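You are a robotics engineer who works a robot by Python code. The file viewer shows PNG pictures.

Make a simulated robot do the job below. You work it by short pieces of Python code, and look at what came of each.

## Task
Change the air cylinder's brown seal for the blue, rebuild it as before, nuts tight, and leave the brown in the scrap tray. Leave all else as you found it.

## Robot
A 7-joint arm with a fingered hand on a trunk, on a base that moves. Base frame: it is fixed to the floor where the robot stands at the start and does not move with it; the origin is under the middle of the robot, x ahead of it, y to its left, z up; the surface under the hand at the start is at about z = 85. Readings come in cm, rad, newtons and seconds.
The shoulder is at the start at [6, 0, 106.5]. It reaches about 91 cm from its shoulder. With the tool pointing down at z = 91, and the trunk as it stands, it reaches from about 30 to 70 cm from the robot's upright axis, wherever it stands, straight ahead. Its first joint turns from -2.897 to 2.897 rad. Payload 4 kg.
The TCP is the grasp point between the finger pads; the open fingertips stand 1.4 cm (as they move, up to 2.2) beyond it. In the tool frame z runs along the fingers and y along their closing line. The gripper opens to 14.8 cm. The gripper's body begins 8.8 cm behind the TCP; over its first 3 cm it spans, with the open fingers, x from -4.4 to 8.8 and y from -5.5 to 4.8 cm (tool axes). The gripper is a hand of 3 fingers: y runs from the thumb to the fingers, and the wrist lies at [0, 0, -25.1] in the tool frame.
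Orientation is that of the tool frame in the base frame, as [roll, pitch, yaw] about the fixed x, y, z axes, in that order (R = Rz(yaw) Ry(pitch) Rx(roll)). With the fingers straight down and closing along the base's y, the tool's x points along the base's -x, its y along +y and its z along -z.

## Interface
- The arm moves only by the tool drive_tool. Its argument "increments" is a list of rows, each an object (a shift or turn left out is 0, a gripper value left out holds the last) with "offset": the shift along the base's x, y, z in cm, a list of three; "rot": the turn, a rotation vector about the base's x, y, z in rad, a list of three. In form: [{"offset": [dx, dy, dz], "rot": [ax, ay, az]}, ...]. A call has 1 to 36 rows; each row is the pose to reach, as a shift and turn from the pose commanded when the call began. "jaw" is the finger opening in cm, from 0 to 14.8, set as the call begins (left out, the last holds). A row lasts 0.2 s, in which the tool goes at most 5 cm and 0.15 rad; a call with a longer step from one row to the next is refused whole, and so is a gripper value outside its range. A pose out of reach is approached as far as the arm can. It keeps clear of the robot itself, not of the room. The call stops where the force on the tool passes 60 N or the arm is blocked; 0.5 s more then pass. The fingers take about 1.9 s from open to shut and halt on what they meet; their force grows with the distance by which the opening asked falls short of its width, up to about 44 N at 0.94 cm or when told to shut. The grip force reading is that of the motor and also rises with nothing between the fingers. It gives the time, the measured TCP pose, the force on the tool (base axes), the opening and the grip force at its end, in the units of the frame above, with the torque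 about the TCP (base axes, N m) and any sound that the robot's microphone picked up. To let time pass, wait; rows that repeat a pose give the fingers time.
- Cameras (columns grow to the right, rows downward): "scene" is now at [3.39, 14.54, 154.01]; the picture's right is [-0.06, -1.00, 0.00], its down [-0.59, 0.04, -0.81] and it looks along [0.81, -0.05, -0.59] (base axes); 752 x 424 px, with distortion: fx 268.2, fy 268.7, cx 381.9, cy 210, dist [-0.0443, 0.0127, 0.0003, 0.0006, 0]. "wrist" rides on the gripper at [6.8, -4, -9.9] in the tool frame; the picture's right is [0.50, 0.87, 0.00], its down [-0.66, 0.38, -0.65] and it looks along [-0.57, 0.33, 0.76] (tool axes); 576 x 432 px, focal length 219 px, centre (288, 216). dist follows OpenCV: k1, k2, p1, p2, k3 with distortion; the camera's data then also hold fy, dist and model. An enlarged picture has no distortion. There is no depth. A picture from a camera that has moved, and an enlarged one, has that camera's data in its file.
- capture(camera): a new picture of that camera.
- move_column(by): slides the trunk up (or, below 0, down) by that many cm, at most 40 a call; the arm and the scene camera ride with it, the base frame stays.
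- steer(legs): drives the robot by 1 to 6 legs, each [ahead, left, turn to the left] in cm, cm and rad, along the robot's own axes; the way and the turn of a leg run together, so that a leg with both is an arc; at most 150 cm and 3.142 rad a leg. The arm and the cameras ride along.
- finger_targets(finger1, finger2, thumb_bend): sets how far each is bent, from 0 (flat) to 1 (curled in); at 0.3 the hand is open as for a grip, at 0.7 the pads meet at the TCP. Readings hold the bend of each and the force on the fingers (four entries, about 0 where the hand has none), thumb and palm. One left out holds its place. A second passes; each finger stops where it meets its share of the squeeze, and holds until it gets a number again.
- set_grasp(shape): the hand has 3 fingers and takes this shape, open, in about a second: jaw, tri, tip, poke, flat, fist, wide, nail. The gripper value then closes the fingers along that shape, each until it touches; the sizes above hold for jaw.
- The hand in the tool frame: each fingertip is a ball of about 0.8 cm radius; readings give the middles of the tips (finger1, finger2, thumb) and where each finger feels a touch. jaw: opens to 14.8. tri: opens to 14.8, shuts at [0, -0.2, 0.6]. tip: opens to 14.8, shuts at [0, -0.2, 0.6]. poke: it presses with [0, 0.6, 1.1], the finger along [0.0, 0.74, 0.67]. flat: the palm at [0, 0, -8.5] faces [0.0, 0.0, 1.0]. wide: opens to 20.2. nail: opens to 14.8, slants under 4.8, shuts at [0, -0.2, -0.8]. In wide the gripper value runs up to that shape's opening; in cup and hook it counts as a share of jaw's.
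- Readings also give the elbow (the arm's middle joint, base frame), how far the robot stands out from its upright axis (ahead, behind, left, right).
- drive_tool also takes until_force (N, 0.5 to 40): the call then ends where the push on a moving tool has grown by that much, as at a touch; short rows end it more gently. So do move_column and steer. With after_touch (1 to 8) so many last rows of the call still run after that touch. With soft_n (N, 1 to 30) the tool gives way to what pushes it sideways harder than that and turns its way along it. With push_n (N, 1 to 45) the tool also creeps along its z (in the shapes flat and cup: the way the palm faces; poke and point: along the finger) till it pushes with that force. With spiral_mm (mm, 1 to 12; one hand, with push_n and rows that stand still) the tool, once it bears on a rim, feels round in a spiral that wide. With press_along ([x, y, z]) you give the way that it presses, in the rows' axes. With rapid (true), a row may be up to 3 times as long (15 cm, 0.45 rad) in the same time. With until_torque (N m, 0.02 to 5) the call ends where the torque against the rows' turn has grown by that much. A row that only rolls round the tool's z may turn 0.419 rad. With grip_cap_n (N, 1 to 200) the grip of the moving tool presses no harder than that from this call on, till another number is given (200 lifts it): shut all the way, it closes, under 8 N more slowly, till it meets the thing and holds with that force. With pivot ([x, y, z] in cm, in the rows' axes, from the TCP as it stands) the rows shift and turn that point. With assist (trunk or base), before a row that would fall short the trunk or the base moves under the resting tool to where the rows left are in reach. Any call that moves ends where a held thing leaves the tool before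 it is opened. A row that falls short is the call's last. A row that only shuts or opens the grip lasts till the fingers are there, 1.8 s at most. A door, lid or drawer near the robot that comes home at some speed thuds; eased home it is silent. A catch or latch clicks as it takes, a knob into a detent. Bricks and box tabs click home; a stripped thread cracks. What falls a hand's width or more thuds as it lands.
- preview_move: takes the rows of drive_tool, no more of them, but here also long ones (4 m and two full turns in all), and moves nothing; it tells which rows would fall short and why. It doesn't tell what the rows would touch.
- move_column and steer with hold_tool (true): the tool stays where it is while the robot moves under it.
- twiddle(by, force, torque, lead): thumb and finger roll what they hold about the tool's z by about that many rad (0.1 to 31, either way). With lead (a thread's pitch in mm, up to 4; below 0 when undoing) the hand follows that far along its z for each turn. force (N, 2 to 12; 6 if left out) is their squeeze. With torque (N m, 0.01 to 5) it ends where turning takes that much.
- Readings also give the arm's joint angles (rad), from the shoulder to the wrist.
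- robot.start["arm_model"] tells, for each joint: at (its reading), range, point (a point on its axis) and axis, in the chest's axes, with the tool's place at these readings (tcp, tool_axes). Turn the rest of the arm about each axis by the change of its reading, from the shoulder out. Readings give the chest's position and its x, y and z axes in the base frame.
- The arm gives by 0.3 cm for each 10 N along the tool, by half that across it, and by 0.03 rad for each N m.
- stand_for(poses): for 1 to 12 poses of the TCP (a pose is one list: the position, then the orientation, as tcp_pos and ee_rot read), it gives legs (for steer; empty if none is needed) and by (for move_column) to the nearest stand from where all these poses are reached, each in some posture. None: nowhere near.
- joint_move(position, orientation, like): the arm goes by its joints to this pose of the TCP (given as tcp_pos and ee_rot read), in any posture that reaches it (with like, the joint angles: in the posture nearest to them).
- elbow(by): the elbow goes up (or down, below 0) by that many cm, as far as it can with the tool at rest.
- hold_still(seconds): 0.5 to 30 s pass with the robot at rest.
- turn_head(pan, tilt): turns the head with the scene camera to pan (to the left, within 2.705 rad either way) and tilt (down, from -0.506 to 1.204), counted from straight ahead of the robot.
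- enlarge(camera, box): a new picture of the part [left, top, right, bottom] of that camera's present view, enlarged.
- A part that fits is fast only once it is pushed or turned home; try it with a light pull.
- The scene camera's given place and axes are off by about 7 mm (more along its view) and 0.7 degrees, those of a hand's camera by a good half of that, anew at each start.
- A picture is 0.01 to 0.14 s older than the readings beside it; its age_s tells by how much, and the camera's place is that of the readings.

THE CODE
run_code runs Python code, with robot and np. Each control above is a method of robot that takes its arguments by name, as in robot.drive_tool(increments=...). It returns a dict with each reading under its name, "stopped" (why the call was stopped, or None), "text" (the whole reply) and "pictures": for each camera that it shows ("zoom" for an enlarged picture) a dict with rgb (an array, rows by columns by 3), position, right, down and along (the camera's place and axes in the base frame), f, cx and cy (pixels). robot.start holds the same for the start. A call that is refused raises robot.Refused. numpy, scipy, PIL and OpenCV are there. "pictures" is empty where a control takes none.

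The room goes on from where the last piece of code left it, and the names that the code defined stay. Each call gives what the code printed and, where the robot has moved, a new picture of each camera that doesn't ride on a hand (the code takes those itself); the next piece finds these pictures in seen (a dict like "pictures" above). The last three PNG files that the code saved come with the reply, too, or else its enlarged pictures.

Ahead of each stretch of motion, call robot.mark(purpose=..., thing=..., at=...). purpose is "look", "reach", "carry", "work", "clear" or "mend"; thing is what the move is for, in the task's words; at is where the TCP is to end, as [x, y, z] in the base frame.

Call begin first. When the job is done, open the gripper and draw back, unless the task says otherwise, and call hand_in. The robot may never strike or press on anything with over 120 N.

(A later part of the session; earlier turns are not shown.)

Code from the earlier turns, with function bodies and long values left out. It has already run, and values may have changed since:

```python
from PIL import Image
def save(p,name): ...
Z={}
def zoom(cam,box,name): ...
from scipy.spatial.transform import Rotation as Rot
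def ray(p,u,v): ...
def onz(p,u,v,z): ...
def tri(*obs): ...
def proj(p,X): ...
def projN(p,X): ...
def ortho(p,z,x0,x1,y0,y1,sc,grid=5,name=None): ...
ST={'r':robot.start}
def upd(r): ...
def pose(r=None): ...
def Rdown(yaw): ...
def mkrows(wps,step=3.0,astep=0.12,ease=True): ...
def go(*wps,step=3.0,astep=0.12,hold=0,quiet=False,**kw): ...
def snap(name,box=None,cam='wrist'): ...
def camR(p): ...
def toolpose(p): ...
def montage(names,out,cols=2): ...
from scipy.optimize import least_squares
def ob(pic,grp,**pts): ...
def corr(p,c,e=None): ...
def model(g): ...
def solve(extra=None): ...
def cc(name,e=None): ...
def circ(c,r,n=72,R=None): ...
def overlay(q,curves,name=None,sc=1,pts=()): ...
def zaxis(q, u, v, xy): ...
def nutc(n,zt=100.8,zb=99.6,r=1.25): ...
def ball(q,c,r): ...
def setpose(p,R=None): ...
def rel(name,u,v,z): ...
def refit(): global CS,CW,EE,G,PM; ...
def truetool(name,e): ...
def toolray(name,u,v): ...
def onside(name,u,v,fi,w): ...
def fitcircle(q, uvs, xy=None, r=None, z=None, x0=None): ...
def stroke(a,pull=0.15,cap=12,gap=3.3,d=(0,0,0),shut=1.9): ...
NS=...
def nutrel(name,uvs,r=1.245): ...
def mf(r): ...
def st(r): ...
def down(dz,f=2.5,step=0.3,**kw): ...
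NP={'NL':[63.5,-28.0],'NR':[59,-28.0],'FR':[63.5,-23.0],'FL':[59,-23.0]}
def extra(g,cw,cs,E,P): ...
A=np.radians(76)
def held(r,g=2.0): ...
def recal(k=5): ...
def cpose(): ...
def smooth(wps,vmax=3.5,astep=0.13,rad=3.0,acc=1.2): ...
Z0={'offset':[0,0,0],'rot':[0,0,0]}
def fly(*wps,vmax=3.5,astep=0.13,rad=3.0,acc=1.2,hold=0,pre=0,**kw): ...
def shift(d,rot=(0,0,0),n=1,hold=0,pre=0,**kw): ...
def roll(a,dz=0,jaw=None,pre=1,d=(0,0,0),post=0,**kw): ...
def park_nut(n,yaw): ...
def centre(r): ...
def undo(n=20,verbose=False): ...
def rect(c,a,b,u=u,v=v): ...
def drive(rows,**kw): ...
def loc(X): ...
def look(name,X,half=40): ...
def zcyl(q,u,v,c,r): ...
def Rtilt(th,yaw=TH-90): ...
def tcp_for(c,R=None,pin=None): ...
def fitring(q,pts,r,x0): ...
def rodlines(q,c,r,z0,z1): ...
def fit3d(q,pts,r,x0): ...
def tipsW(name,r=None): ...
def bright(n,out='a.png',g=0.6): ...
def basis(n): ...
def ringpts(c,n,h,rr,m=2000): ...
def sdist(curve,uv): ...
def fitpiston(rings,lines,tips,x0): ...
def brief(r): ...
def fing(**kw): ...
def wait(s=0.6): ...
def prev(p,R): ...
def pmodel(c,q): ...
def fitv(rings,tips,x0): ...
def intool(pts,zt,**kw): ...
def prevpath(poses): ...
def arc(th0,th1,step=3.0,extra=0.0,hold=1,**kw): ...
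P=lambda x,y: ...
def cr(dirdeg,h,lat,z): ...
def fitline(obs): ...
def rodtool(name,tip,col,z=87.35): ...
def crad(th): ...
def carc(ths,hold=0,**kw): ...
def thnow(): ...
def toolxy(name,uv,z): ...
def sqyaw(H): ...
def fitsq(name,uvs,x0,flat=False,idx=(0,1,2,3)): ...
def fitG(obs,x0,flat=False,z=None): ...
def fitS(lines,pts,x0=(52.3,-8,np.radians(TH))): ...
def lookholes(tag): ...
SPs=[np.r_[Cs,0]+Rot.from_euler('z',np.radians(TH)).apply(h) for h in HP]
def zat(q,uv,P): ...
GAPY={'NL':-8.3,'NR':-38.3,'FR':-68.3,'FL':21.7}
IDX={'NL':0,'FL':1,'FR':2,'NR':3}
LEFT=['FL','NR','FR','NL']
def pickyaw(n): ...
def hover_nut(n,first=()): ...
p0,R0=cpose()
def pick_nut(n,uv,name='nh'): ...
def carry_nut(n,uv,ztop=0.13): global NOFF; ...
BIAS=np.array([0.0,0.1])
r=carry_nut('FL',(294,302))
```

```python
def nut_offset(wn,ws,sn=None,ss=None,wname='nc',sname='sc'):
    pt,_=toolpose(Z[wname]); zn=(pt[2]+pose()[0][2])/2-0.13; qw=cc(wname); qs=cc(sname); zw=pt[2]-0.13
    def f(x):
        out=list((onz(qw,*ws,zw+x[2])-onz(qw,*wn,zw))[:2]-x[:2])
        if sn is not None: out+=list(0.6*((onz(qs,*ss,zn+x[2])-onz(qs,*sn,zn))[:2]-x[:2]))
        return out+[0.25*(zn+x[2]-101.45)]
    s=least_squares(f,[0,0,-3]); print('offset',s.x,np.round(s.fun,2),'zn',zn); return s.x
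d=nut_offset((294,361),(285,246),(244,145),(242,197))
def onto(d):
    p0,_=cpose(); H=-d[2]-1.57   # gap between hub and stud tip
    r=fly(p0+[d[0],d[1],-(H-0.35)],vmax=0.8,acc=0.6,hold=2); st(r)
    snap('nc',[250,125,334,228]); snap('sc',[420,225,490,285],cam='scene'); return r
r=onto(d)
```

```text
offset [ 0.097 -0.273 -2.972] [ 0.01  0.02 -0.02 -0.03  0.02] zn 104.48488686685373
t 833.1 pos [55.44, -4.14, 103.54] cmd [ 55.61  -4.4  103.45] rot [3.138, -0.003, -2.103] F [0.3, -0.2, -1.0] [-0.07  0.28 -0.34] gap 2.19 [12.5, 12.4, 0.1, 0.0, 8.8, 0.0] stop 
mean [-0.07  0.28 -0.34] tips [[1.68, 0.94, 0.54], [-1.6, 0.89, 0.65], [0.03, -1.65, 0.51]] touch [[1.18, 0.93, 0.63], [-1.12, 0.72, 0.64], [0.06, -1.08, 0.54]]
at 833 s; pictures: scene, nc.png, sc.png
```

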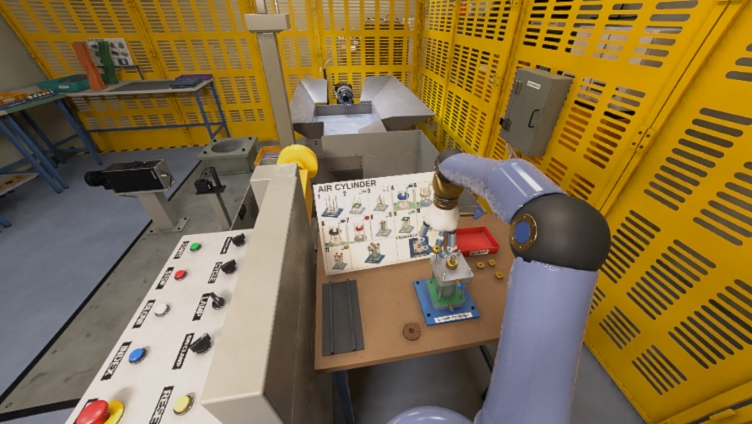

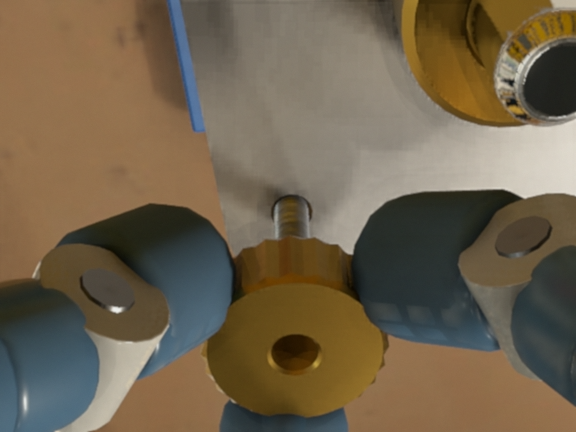

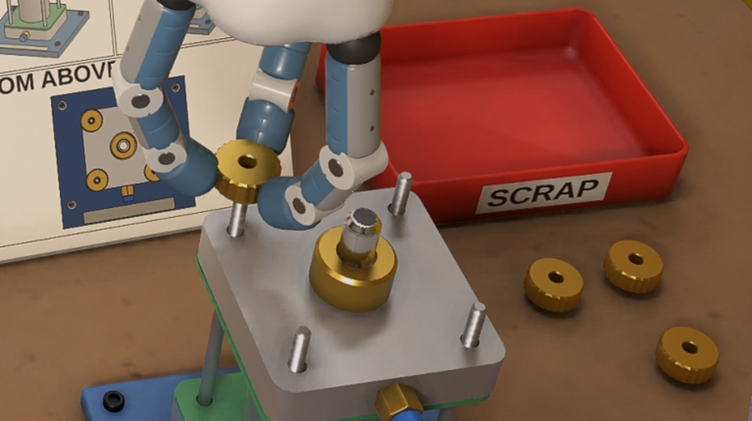

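```python
def nut_offset(wn,ws,sn=None,ss=None,zs=101.45,wname='nc',sname='sc'):
    pt,_=toolpose(Z[wname]); zn=(pt[2]+pose()[0][2])/2-0.13; qw=cc(wname); qs=cc(sname); zw=pt[2]-0.13
    def f(x):
        out=list((onz(qw,*ws,zw+x[2])-onz(qw,*wn,zw))[:2]-x[:2])
        if sn is not None: out+=list(0.6*((onz(qs,*ss,zn+x[2])-onz(qs,*sn,zn))[:2]-x[:2]))
        return out+[0.25*(zn+x[2]-zs)]
    s=least_squares(f,[0,0,-3]); print('offset',s.x,np.round(s.fun,2),'zn',zn); return s.x+[0,0,101.45-zs]
d=nut_offset((295,354),(292,211),(246,162),(235,232),zs=99.5)
def seat(d):
    rows=[{'offset':[float(d[0]),float(d[1]),-0.18*k]} for k in range(1,15)]
    r=drive(rows,until_force=3.5); brief(r); st(r); print(r['torque'])
    snap('nd',[250,150,334,228]); snap('sd',[420,225,490,285],cam='scene'); return r
if np.linalg.norm(d[:2])<0.15: r=seat(d*0.8)
```

```text
offset [-0.022 -0.013 -3.936] [ 0.01  0.01 -0.02 -0.02 -0.  ] zn 103.4279140706461
t 835.2 pos [55.63, -4.06, 102.5] cmd [ 55.59  -4.41 102.5 ] rot [3.138, -0.003, -2.103] F [-1.7, 1.5, -0.9] None gap 2.11 [12.8, 12.8, 0.0, 0.1, 7.9, 0.0] stop stopped in row 8: the force on the tool changed by as much as was aske
mean None tips [[1.68, 0.94, 0.54], [-1.59, 0.98, 0.61], [0.03, -1.56, 0.52]] touch [[1.17, 0.95, 0.62], [-1.12, 0.79, 0.62], [0.02, -1.12, 0.49]]
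[0.02, 0.02, 0.0]
at 835 s; pictures: scene, nd.png, sd.png
```

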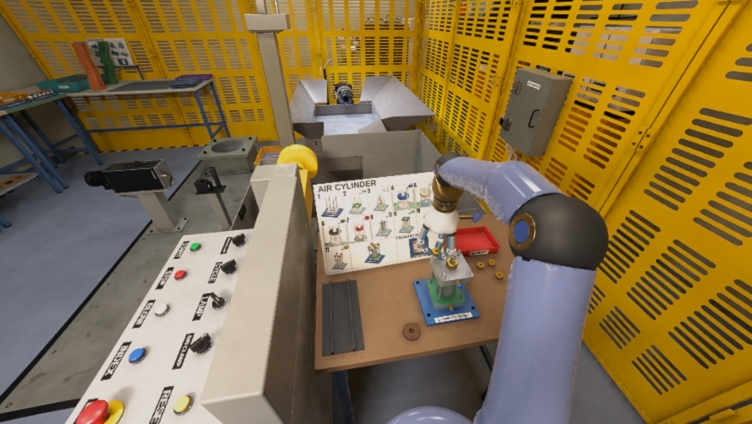

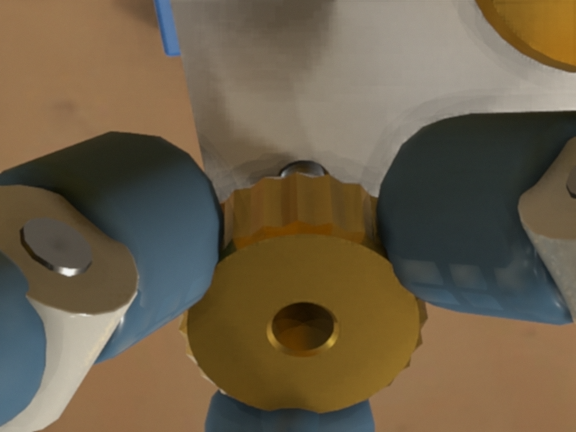

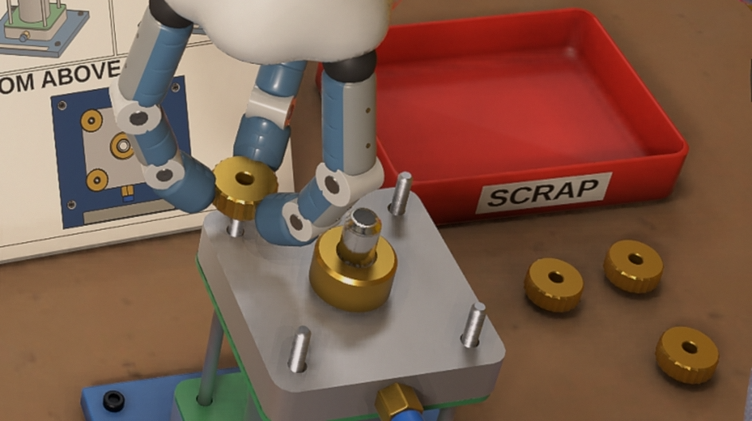

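```python
rows=[{'offset':[-0.12,0.06,-0.15*k]} for k in range(0,9)]
r=drive(rows,until_force=5); brief(r); st(r); print(r['torque'])
snap('nd',[250,150,334,228]); snap('sd',[432,240,466,266],cam='scene'); print(toolpose(Z['nd'])[0])
```

```text
t 837.2 pos [55.54, -4.15, 101.48] cmd [ 55.47  -4.35 101.3 ] rot [3.139, -0.003, -2.103] F [1.1, 0.4, 3.1] None gap 2.1 [12.1, 13.3, 0.0, 0.0, 8.5, 0.1] stop 
mean None tips [[1.71, 1.12, 0.6], [-1.59, 0.98, 0.61], [0.03, -1.56, 0.52]] touch [[1.27, 0.9, 0.61], [-1.1, 0.69, 0.57], [-0.03, -1.09, 0.48]]
[-0.01, 0.03, 0.03]
[ 55.654  -4.082 101.576]
at 837 s; pictures: scene, nd.png, sd.png
```

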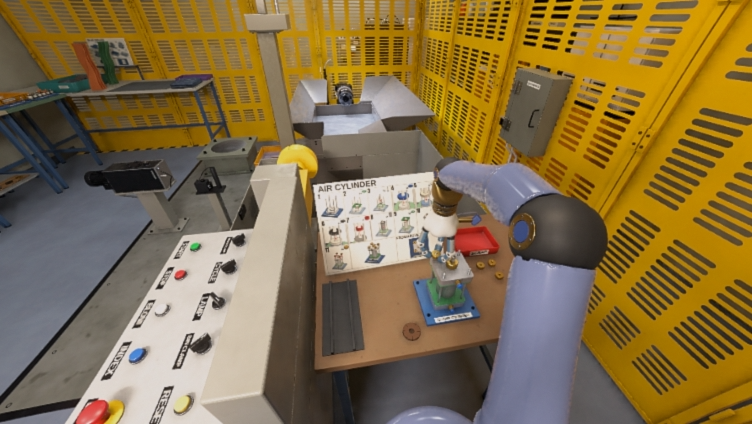

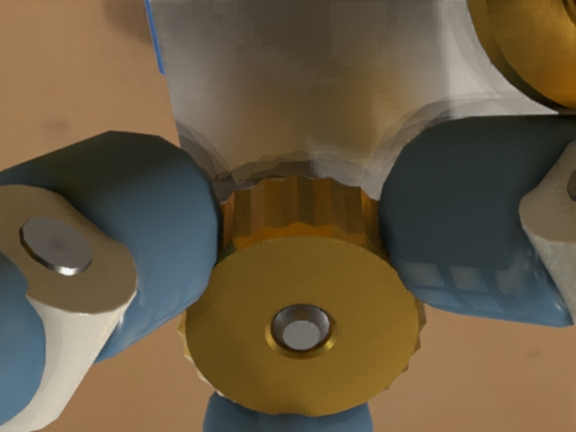

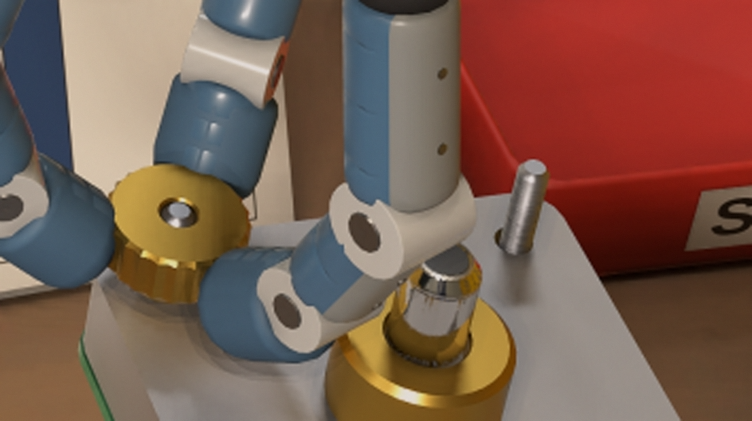

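```python
def first_stroke(n):
    robot.mark(purpose='work',thing='nut',at=[float(SPs[IDX[n]][0]),float(SPs[IDX[n]][1]),101.1])
    c=centre(ST['r']); rows=[]
    for k in range(1,5):
        a=-A*k/4; o=c-Rot.from_rotvec([0,0,a]).apply(c); rows.append({'offset':[float(o[0]),float(o[1]),-0.005*k],'rot':[0,0,float(a)]})
    r=drive(rows); print('first',r['tcp_pos'],r['ft_force'],r['torque'],centre(r),r['stopped'],[l for l in r['text'].split('\n') if l.startswith('heard')]); return r
def strokes(k,gain=0.35,lim=0.06,cap=14,tq=0.1,verbose=True,dz=-0.021):
    r=ST['r']
    for i in range(k):
        c=centre(r); d=c*gain; nd=np.linalg.norm(d); d=d*min(1,lim/max(nd,1e-6)) if np.linalg.norm(c)>0.07 else np.zeros(3)
        r1=roll(A,jaw=3.3,d=d)
        r=roll(-A,jaw=0,grip_cap_n=cap,dz=dz); NS[0]+=1
        h=[l for l in (r1['text']+'\n'+r['text']).split('\n') if l.startswith('heard')]
        if verbose or r['stopped'] or r1['stopped'] or h or abs(r['torque'][2])>tq or max(r1['finger forces'])>1: print(NS[0],r['tcp_pos'],r['ft_force'],r['torque'][2],np.round(centre(r)[:2],2),r['finger forces'][0],max(r1['finger forces']),r1['stopped'],r['stopped'],h)
        if r['stopped'] or r1['stopped'] or h or r['torque'][2]>tq: break
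    return r
NS=[1]; print(np.degrees(A))
r=first_stroke('FL')
r=strokes(1,gain=0.9,lim=0.3,dz=-0.06); r=strokes(3)
snap('nd',[250,150,334,228]); snap('sd',[432,240,466,266],cam='scene')
```

```text
76.0
first [55.23, -4.42, 101.53] [2.2, 1.5, 2.7] [0.03, -0.05, 0.03] [0.009 0.34  0.   ] None []
2 [55.43, -4.11, 101.26] [-1.1, -0.8, -0.3] 0.04 [-0.04  0.07] 13.9 0.1 None None []
3 [55.35, -4.1, 101.22] [-3.7, -0.4, -0.3] 0.0 [-0.    0.05] 14.1 0.3 None None []
4 [55.4, -4.11, 101.19] [-1.5, -0.5, 0.9] 0.02 [0.05 0.06] 8.8 0.1 None None []
5 [55.48, -4.1, 101.13] [2.7, -2.9, -0.2] 0.04 [0.02 0.15] 11.7 0.1 None None []
at 857 s; pictures: scene, nd.png, sd.png
```

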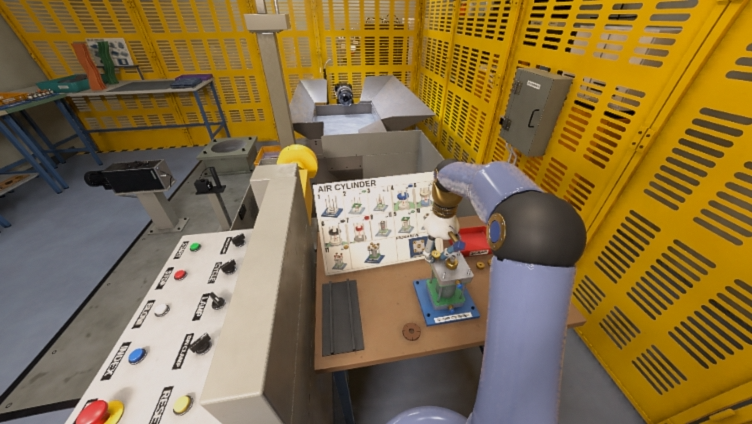

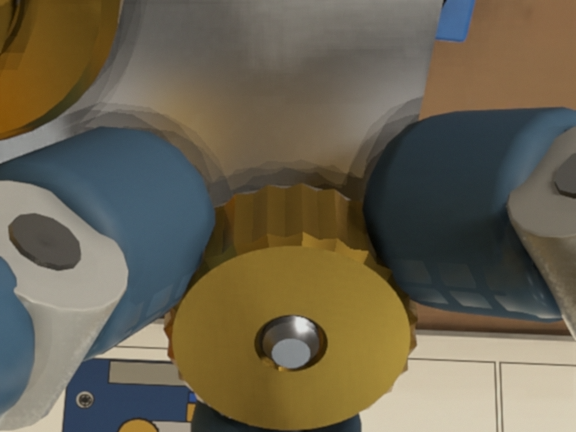

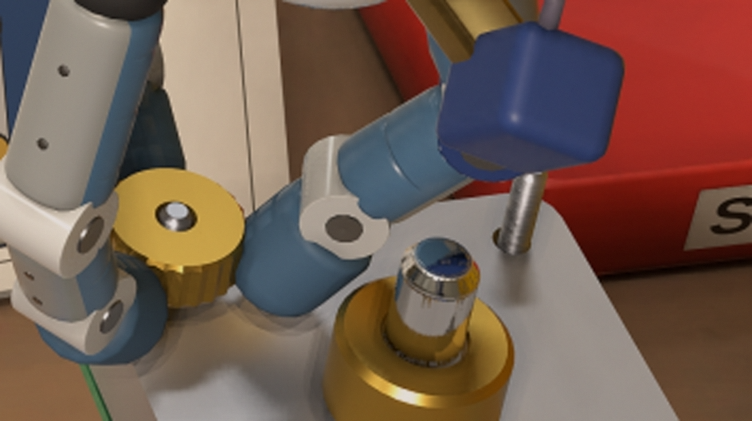

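```python
r=strokes(18,dz=0.0)
snap('nd',[250,150,334,228]); snap('sd',[432,240,466,266],cam='scene')
```

```text
6 [55.31, -4.08, 101.19] [-0.6, -0.4, -0.3] 0.01 [0.04 0.05] 9.1 0.4 None None []
7 [55.38, -4.09, 101.26] [2.4, -1.7, 0.5] 0.04 [-0.03 -0.09] 11.6 0.1 None None []
8 [55.32, -4.08, 101.13] [-0.8, 1.5, 0.0] 0.03 [ 0.07 -0.02] 8.5 0.1 None None []
9 [55.4, -3.99, 101.35] [-0.7, -1.8, 0.2] 0.03 [ 0.07 -0.02] 11.2 0.1 None None []
10 [55.44, -4.02, 101.29] [-0.7, -2.8, -0.2] 0.02 [ 0.06 -0.04] 10.7 0.1 None None []
11 [55.36, -4.11, 101.2] [-1.6, -0.7, -5.3] 0.0 [-0.02 -0.03] 11.7 0.1 None None []
12 [55.43, -4.09, 101.26] [-0.4, 0.5, -0.1] 0.01 [0.08 0.01] 11.7 0.1 None None []
13 [55.31, -4.02, 101.23] [-2.0, 1.9, 0.0] 0.02 [0.08 0.  ] 12.4 0.1 None None []
14 [55.51, -4.2, 101.38] [-2.4, -4.0, 0.7] 0.04 [-0.03  0.09] 12.0 0.1 None None []
15 [55.43, -4.05, 101.46] [-1.0, 0.1, -0.7] 0.05 [ 0.06 -0.06] 10.4 0.1 None None []
16 [55.47, -4.05, 101.45] [-1.2, -0.8, 0.2] -0.02 [ 0.   -0.06] 11.3 0.1 None None []
17 [55.38, -4.11, 101.2] [-1.2, -0.5, -0.6] 0.03 [0.02 0.05] 10.8 0.1 None None []
18 [55.41, -4.17, 101.28] [-0.4, -0.1, -1.1] -0.01 [-0.  0.] 11.2 0.2 None None []
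19 [55.43, -4.08, 101.29] [1.6, -1.5, 0.1] 0.03 [-0.11 -0.07] 10.5 0.1 None None []
20 [55.63, -4.16, 101.19] [0.6, 1.4, 0.0] 0.07 [-0.16  0.07] 12.6 0.1 None None []
21 [55.31, -4.11, 101.27] [-0.2, 0.1, 0.4] 0.05 [-0.04  0.05] 12.8 0.1 None None []
22 [55.37, -4.14, 101.23] [3.6, -1.1, -0.4] 0.06 [-0.07  0.04] 11.6 0.1 None None []
23 [55.32, -4.07, 101.2] [-1.7, 0.0, 0.0] 0.03 [-0.   -0.01] 7.6 0.0 None None []
at 936 s; pictures: scene, nd.png, sd.png
```

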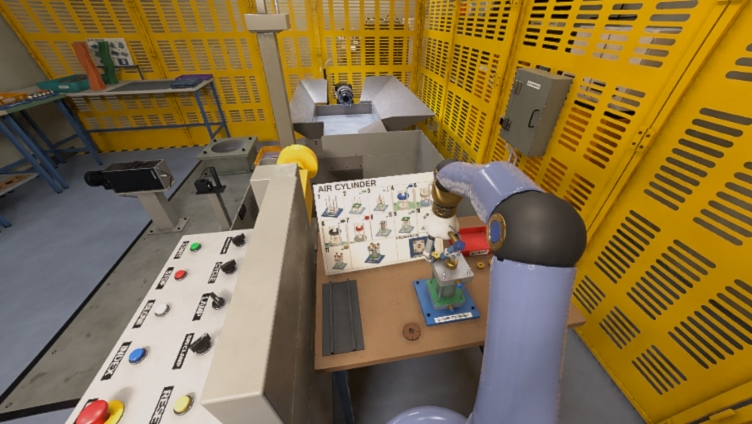

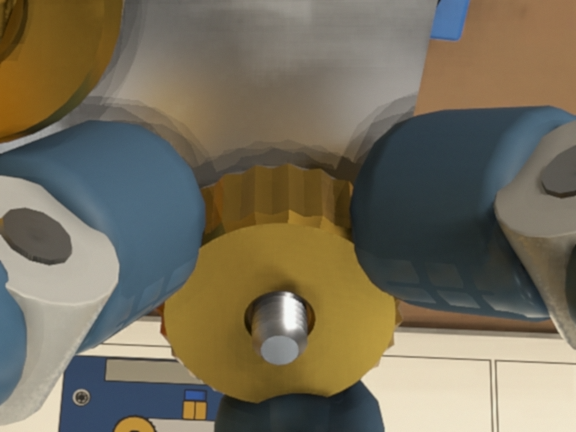

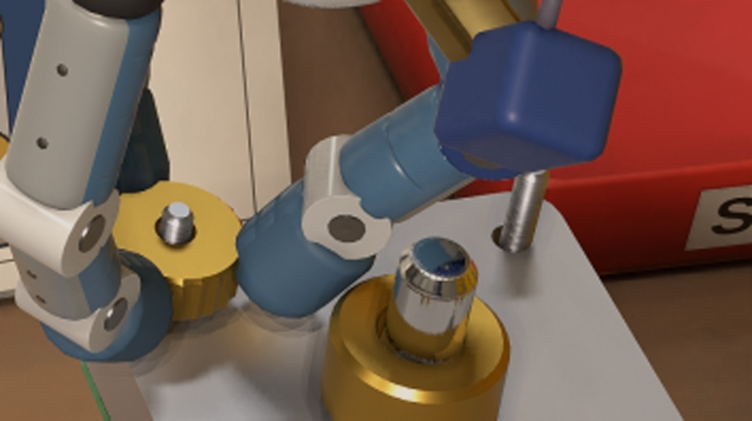

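```python
def twist(r):
    T=np.array(r['fingertips'])[:,:2]; nom=np.radians([30,150,270]); a=np.arctan2(T[:,1],T[:,0])
    return np.round(np.degrees((a-nom+np.pi)%(2*np.pi)-np.pi),1)
print(r['fingertips'],twist(r),r['torque'],r['finger forces'],r['touch'])
print([k for k in Z if Z[k]['cam']=='scene'][:30])
q=cc('s_cyl'); uv=proj(q,np.r_[SPs[1][:2],101.2]); print(uv,Z['s_cyl']['f'])
im=Image.fromarray(Z['s_cyl']['rgb']); im.resize((im.size[0]*2,im.size[1]*2),Image.BICUBIC).save('a.png')
```

```text
[[1.57, 0.74, 0.5], [-1.5, 1.13, 0.49], [0.01, -1.74, 0.59]] [-4.8 -7.   0.3] [0.01, -0.02, 0.03] [7.6, 10.3, 0.0, 0.0, 9.9, 0.0] [[1.14, 0.48, 0.49], [-1.07, 0.62, 0.5], [-0.13, -1.25, 0.56]]
['s_cyl', 's_mat', 's_hand', 's_67', 's_all', 's1_sheet', 's2_hand', 's4_hand', 's9', 's10', 's22', 's25', 's26', 's27', 's28', 's29', 's32', 's32b', 's33', 's34', 's35', 's37', 's39', 's41', 's43', 's44', 's46', 's46b', 's47', 's48']
[284.874  57.477] 1274.7
at 936 s; pictures: a.png
```

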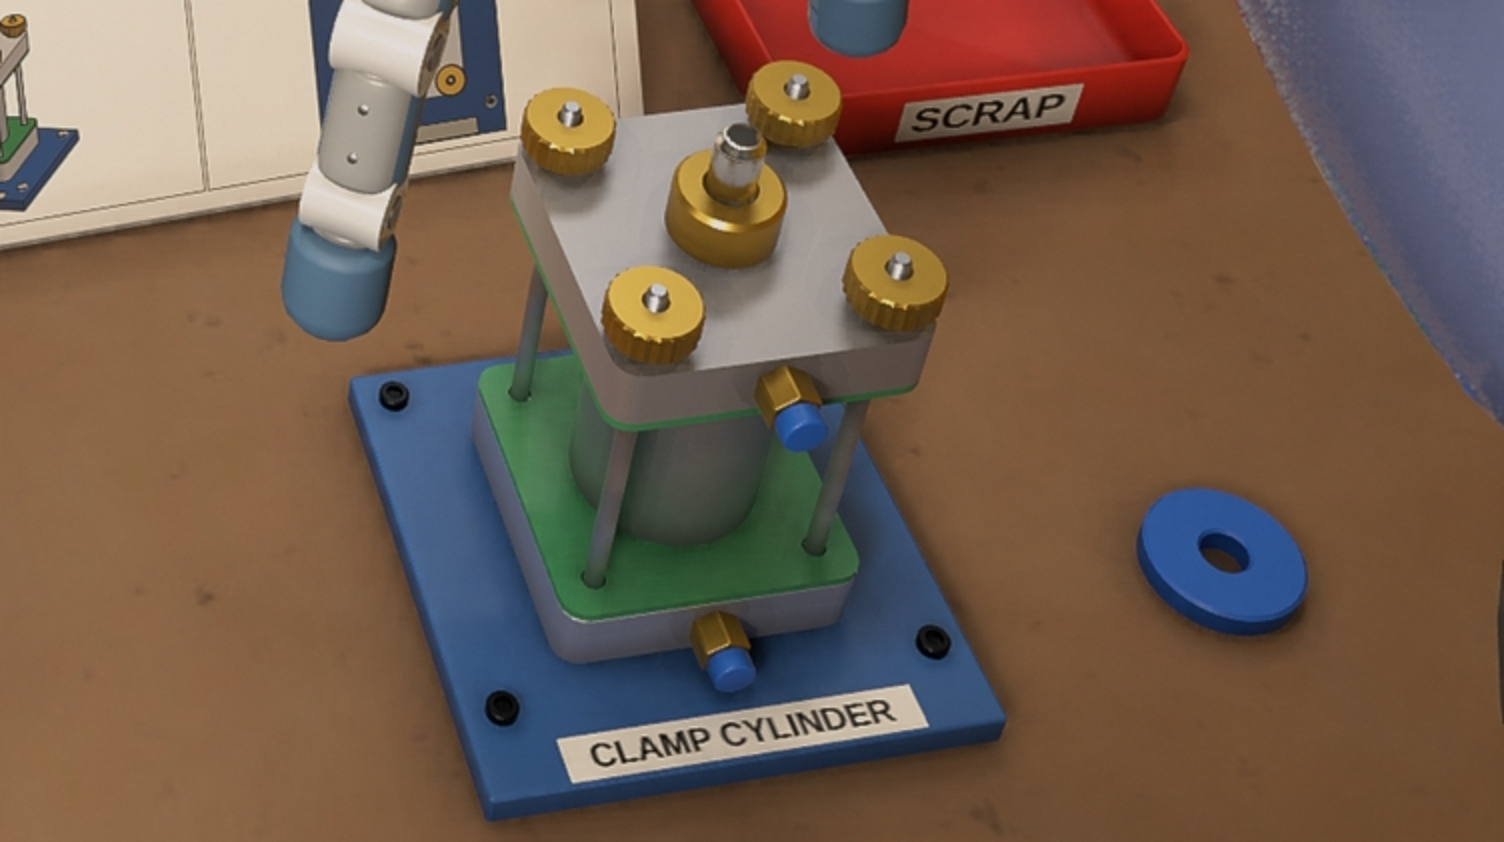

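```python
def firm(cap=26,tq=0.25,dz=0.0):
    r=ST['r']; c=centre(r); d=c*0.35 if np.linalg.norm(c)>0.07 else np.zeros(3)
    p0,R0=cpose(); back=((Rdown(GAPY[CUR[0]]+38))*R0.inv()).as_rotvec()[2]
    r1=roll(back,jaw=3.3,d=d,dz=dz)
    r=roll(-A,jaw=0,grip_cap_n=cap,until_torque=tq,pre=2); NS[0]+=1
    yaw=np.degrees(pose(r)[1].as_euler('xyz')[2])+180; yaw=(yaw+180)%360-180
    print(NS[0],r['tcp_pos'],'turned',round(GAPY[CUR[0]]+38-yaw,1),r['ft_force'],r['torque'],twist(r),r['finger forces'],r['stopped'],[l for l in r['text'].split('\n') if l.startswith('heard')])
    return r
CUR=['FL']
for i in range(3):
    r=firm(dz=-0.1 if i==0 else 0)
    if r['stopped'] or r['torque'][2]>0.12: break
snap('nd',[250,150,334,228]); snap('sd',[432,240,466,266],cam='scene')
```

```text
24 [55.36, -4.1, 101.06] turned 76.0 [-2.6, 0.1, 0.3] [-0.06, 0.03, 0.17] [-11.6 -17.7  -1.5] [24.2, 22.3, 0.0, 0.0, 25.9, 0.0] None []
at 942 s; pictures: scene, nd.png, sd.png
```

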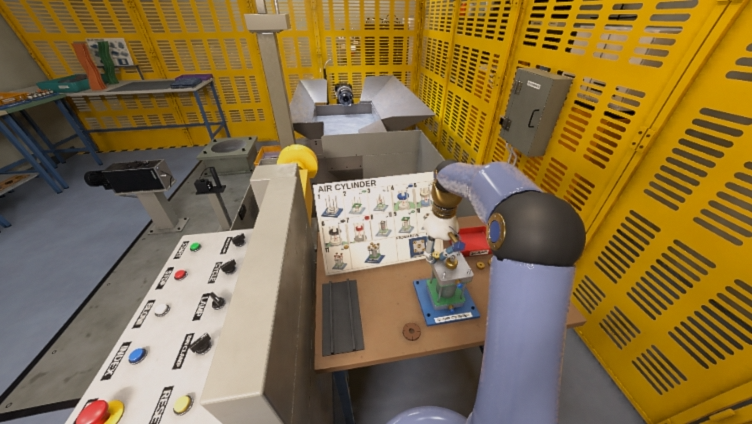

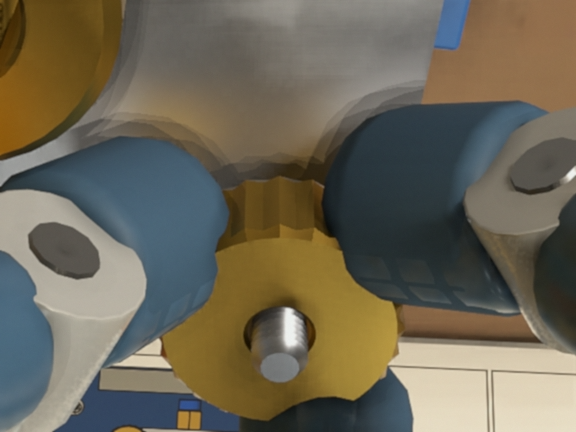

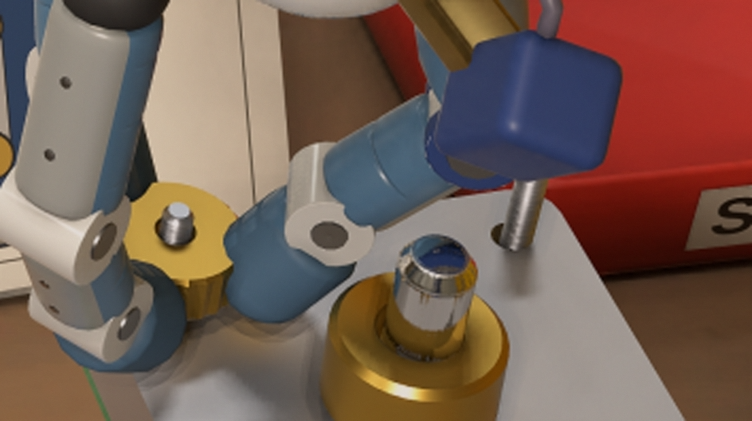

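```python
r1=roll(A,jaw=3.3)
ims=[]
def knurl(n):
    q=cc(dict(robot.capture(camera='scene')['pictures']['scene'],cam='scene')); uv=proj(q,np.r_[SPs[IDX[n]][:2],100.6]); s=snap('kn',[uv[0]-8,uv[1]-5,uv[0]+8,uv[1]+6],cam='scene'); w=snap('kw',[262,165,322,210])
    return Image.fromarray(s['rgb']).resize((376,210)),Image.fromarray(w['rgb']).resize((376,282))
ims.append(knurl('FL'))
for i in range(4):
    r=roll(-A/4,until_torque=0.4,pre=2 if i==0 else 0,**(dict(jaw=0,grip_cap_n=34) if i==0 else {}))
    print(r['torque'],twist(r),r['finger forces'],r['stopped'],[l for l in r['text'].split('\n') if l.startswith('heard')]); ims.append(knurl('FL'))
    if r['stopped']: break
M=Image.new('RGB',(376*len(ims),492))
for i,(a,b) in enumerate(ims): M.paste(a,(376*i,0)); M.paste(b,(376*i,210))
M.save('m.png')
```

```text
[-0.01, -0.01, 0.0] [-31.6 -19.1   0.9] [30.3, 28.3, 0.0, 0.0, 32.7, 0.1] None []
[0.0, 0.03, 0.23] [-24.4 -15.3   0.9] [33.8, 33.7, 0.1, 0.0, 34.9, 0.0] None []
[0.09, -0.14, 0.24] [-37.4 -22.7   1.8] [33.5, 39.0, 0.0, 0.1, 27.8, 0.0] None []
[0.04, -0.11, 0.01] [-55.8 -34.1   1.5] [30.4, 39.0, 0.0, 0.1, 27.7, 0.0] None []
at 948 s; pictures: scene, kn.png, kw.png, m.png
```

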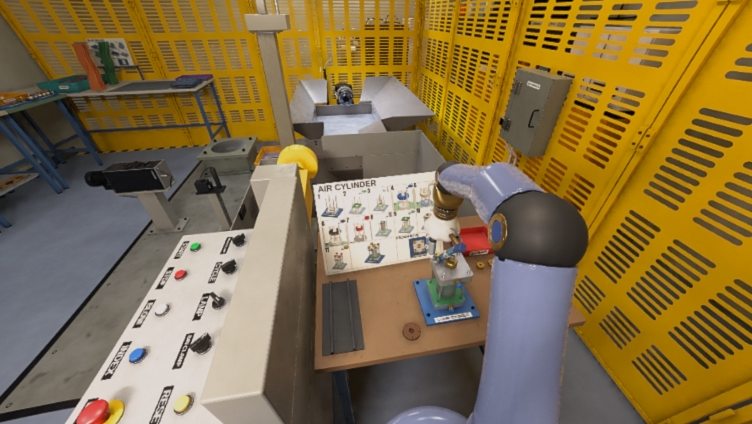

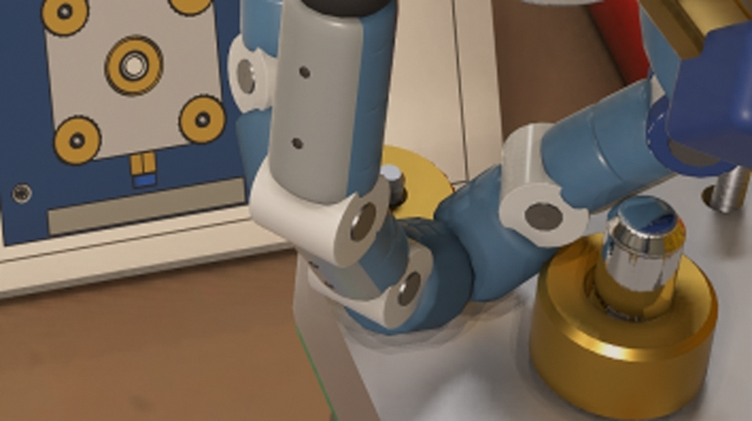

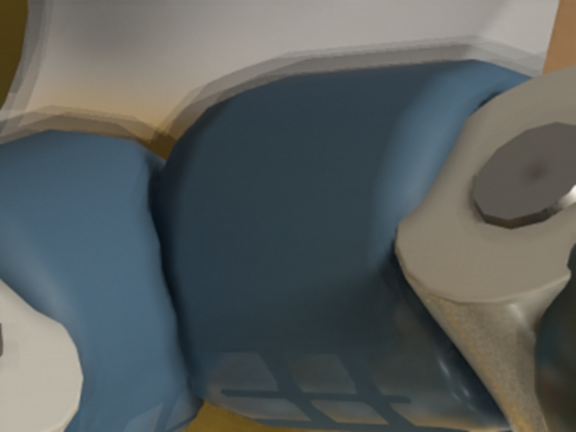

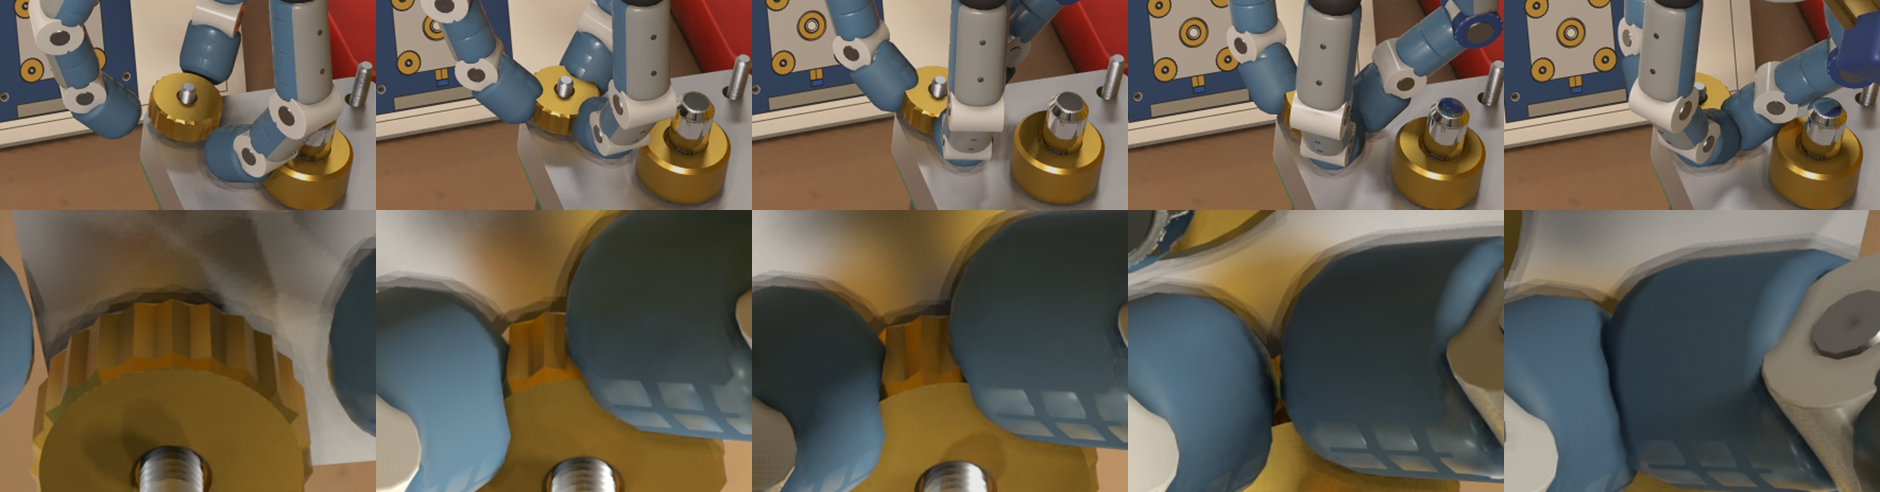

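```python
before=ims[0]
r=roll(A,jaw=3.3); print(twist(r),r['finger forces'],r['tcp_pos'])
after=knurl('FL')
M=Image.new('RGB',(1504,984))
for i,(a,b) in enumerate([before,after]): M.paste(a.resize((752,420),Image.BICUBIC),(752*i,0)); M.paste(b.resize((752,564),Image.BICUBIC),(752*i,420))
M.save('m.png')
```

```text
[ 1.9 -1.5 -0.2] [1.7, 0.1, 0.0, 0.0, 0.1, 0.0] [55.24, -3.95, 101.31]
at 951 s; pictures: scene, kn.png, kw.png, m.png
```

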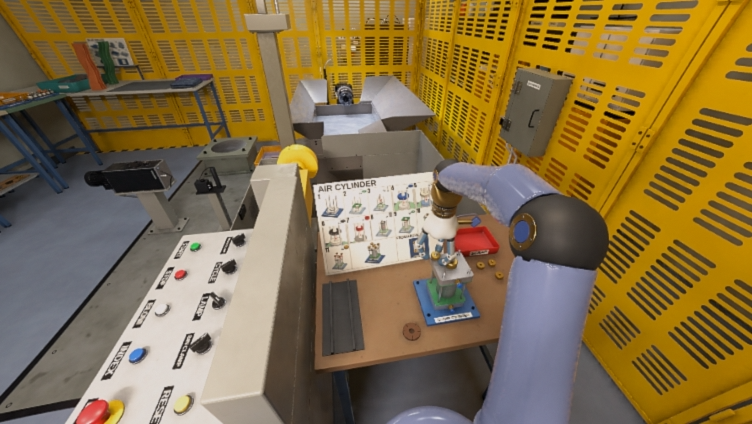

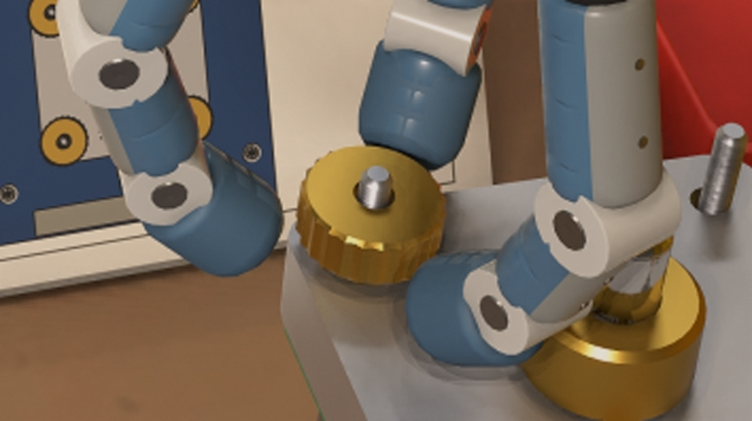

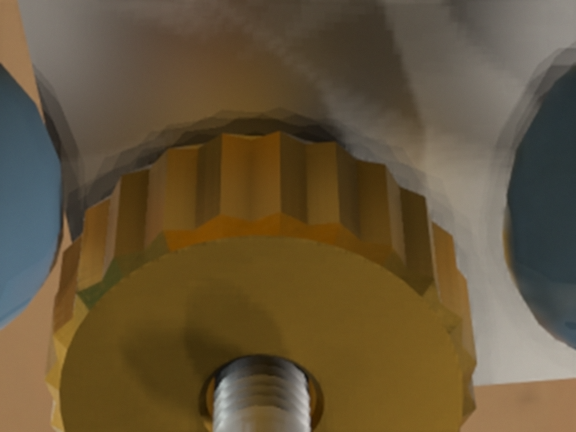

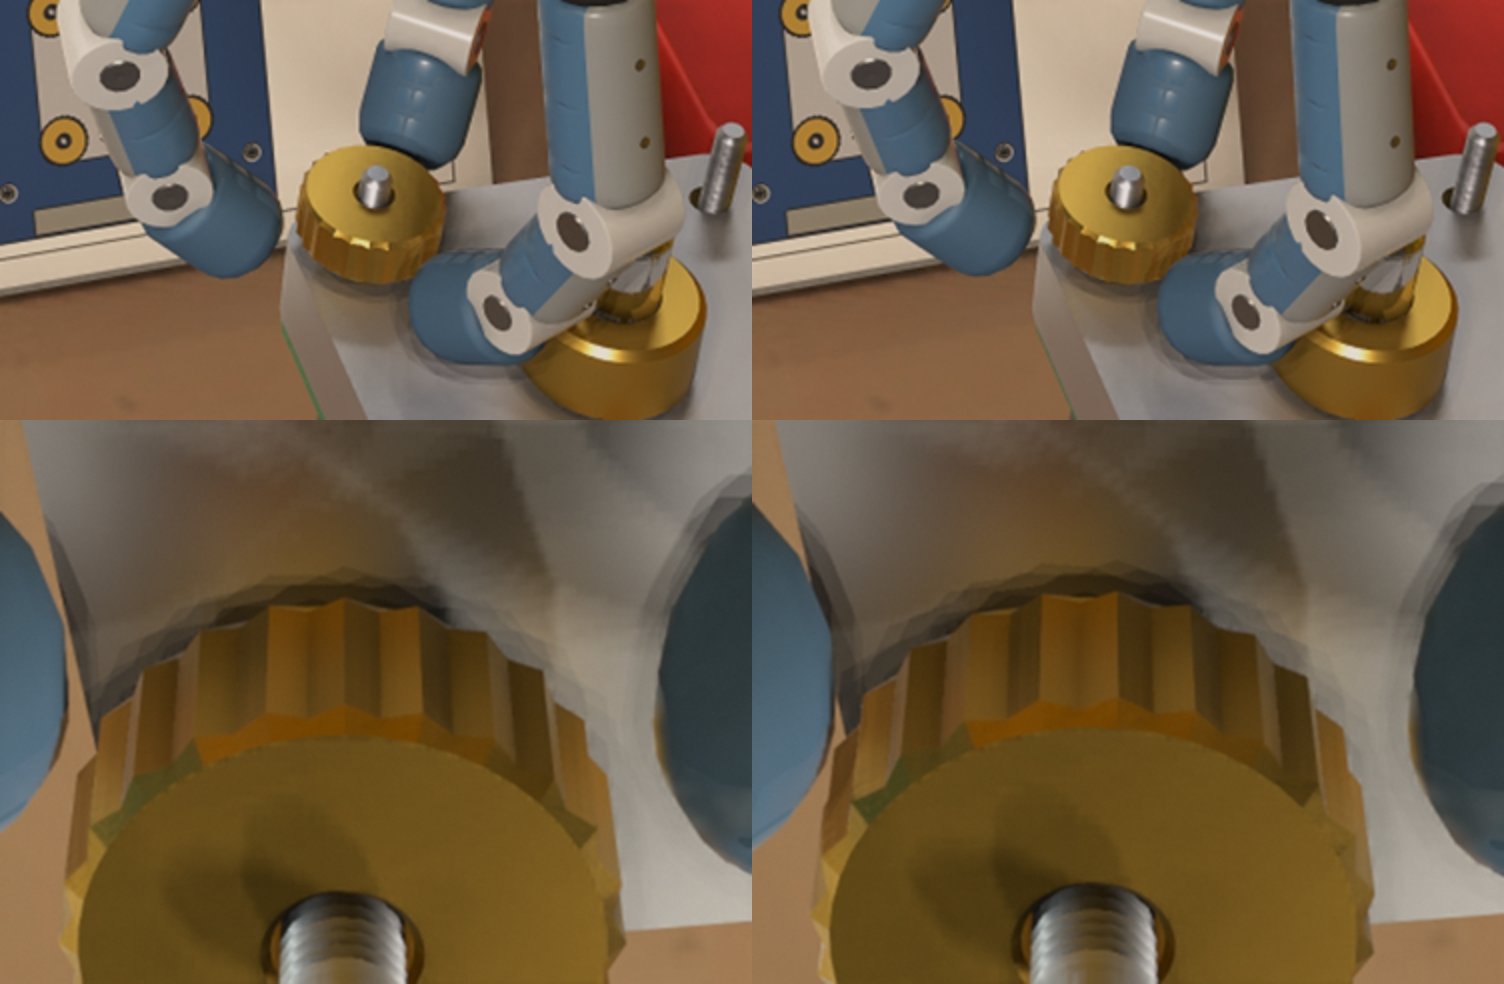

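```python
print(LEFT,CUR,NS,NP,GAPY,SPs)
print(cpose(),pose())
```

```text
['FL', 'NR', 'FR', 'NL'] ['FL'] [24] {'NL': [63.6, -28.08, -15], 'NR': [np.float64(58.83473070155629), np.float64(-28.069288700818102), -30], 'FR': [np.float64(63.229461073378786), np.float64(-22.988016076479894), -15], 'FL': [np.float64(59.20406596019512), np.float64(-23.165945355694507), 0]} {'NL': -8.3, 'NR': -38.3, 'FR': -68.3, 'FL': 21.7} [array([48.399, -4.955,  0.   ]), array([55.355, -4.169,  0.   ]), array([ 56.141, -11.125,   0.   ]), array([ 49.185, -11.911,   0.   ])]
(array([ 55.294,  -4.232, 101.06 ]), Rotation.from_matrix(array([[-0.505, -0.863, -0.   ],
                            [-0.863,  0.505,  0.   ],
                            [ 0.   ,  0.   , -1.   ]]))) (array([ 55.24,  -3.95, 101.31]), Rotation.from_matrix(array([[-0.501, -0.865, -0.005],
                            [-0.865,  0.501, -0.003],
                            [ 0.005,  0.003, -1.   ]])))
at 951 s; pictures: none, as the robot has not moved
```

```python
print(ST['r']['text'])
snap('s0',None,cam='scene'); snap('s1',[380,170,640,340],cam='scene'); snap('w0')
```

```text
time: 950.7
tcp_pos: [55.24, -3.95, 101.31]
ee_rot: [3.139, -0.005, -2.096]
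ft_force: [0.0, 1.3, 2.0]
torque: [-0.01, 0.05, -0.05]
finger_gap: 3.21
finger_force: 0.0
shape: tip
bend: [0.61, 0.61, 0.62]
finger forces: [1.7, 0.1, 0.0, 0.0, 0.1, 0.0]
fingertips: [[1.96, 1.22, 0.6], [-2.07, 1.27, 0.56], [-0.01, -2.41, 0.55]]
touch: [[3.51, 1.51, 0.02], -, -]
joint angles: [0.429, 0.515, 0.492, 1.524, -0.258, 1.171, -2.503]
elbow: [24.25, -6.17, 135.79]
joints allow a turn about the tool's z of: [6.283, -1.047]
trunk travel left (down, up): [-51.6, 7.4]
robot x, y, heading: [-0.09, 0.24, -0.003]
stands out: [61.5, 28.5, 32.8, 26.1]
chest position: [-0.09, -0.04, 108.02]
chest axes: [[1.0, 0.0001, 0.0001], [-0.0001, 1.0, -0.0002], [-0.0001, 0.0002, 1.0]]
head pan, tilt: [-0.059, 0.632]
at 951 s; pictures: s0.png, s1.png, w0.png
```

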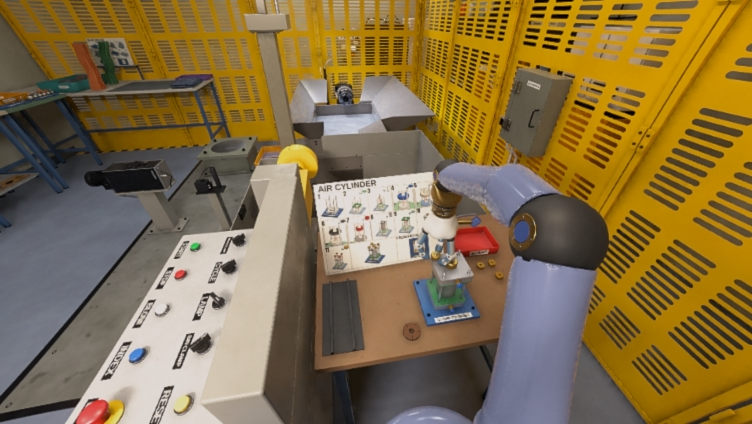

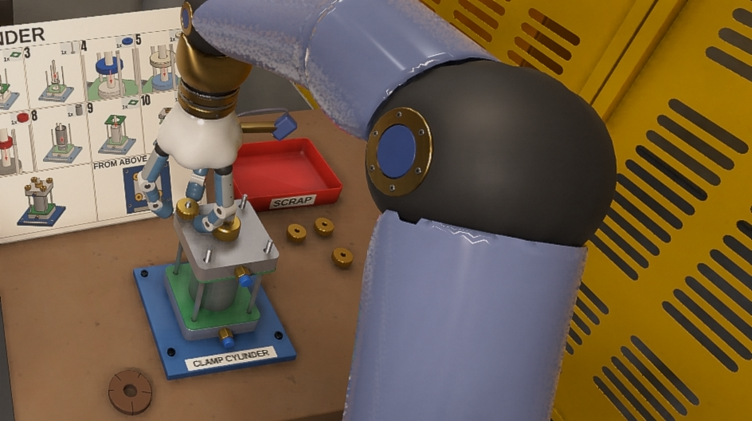

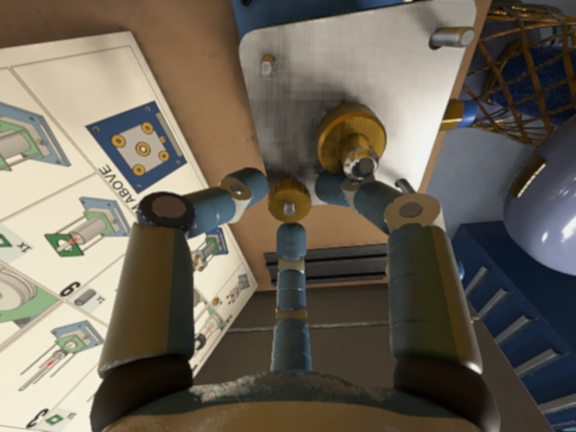

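```python
import linecache
robot.mark(purpose='work',thing='nut',at=[55.3,-4.1,101.2])
before=knurl('FL')
c=np.array([0.0,0.0,0.0])
tq=[]
for i in range(3):
    r=roll(-np.radians(12),until_torque=0.35,pre=2 if i==0 else 0,post=1,**(dict(jaw=0,grip_cap_n=28) if i==0 else {}))
    print(r['tcp_pos'],r['torque'],twist(r),r['finger forces'],r['stopped'],[l for l in r['text'].split('\n') if l.startswith('heard')])
    tq.append(knurl('FL'))
    if r['stopped']: break
ims=[before]+tq
M=Image.new('RGB',(376*len(ims),492))
for i,(a,b) in enumerate(ims): M.paste(a,(376*i,0)); M.paste(b,(376*i,210))
M.save('m.png')
```

```text
[55.34, -4.06, 101.05] [-0.05, -0.04, 0.06] [ -8.4 -10.2  -2. ] [25.9, 24.3, 0.1, 0.1, 27.8, 0.0] None []
[55.33, -4.08, 101.05] [-0.03, 0.01, 0.25] [ -8.4 -12.3  -2. ] [25.2, 27.0, 0.0, 0.0, 27.6, 0.0] None []
[54.99, -4.23, 101.05] [0.01, 0.0, 0.14] [ -9.8 -17.5  -2. ] [22.1, 33.0, 0.0, 0.0, 26.9, 0.0] None []
at 954 s; pictures: scene, kn.png, kw.png, m.png
```

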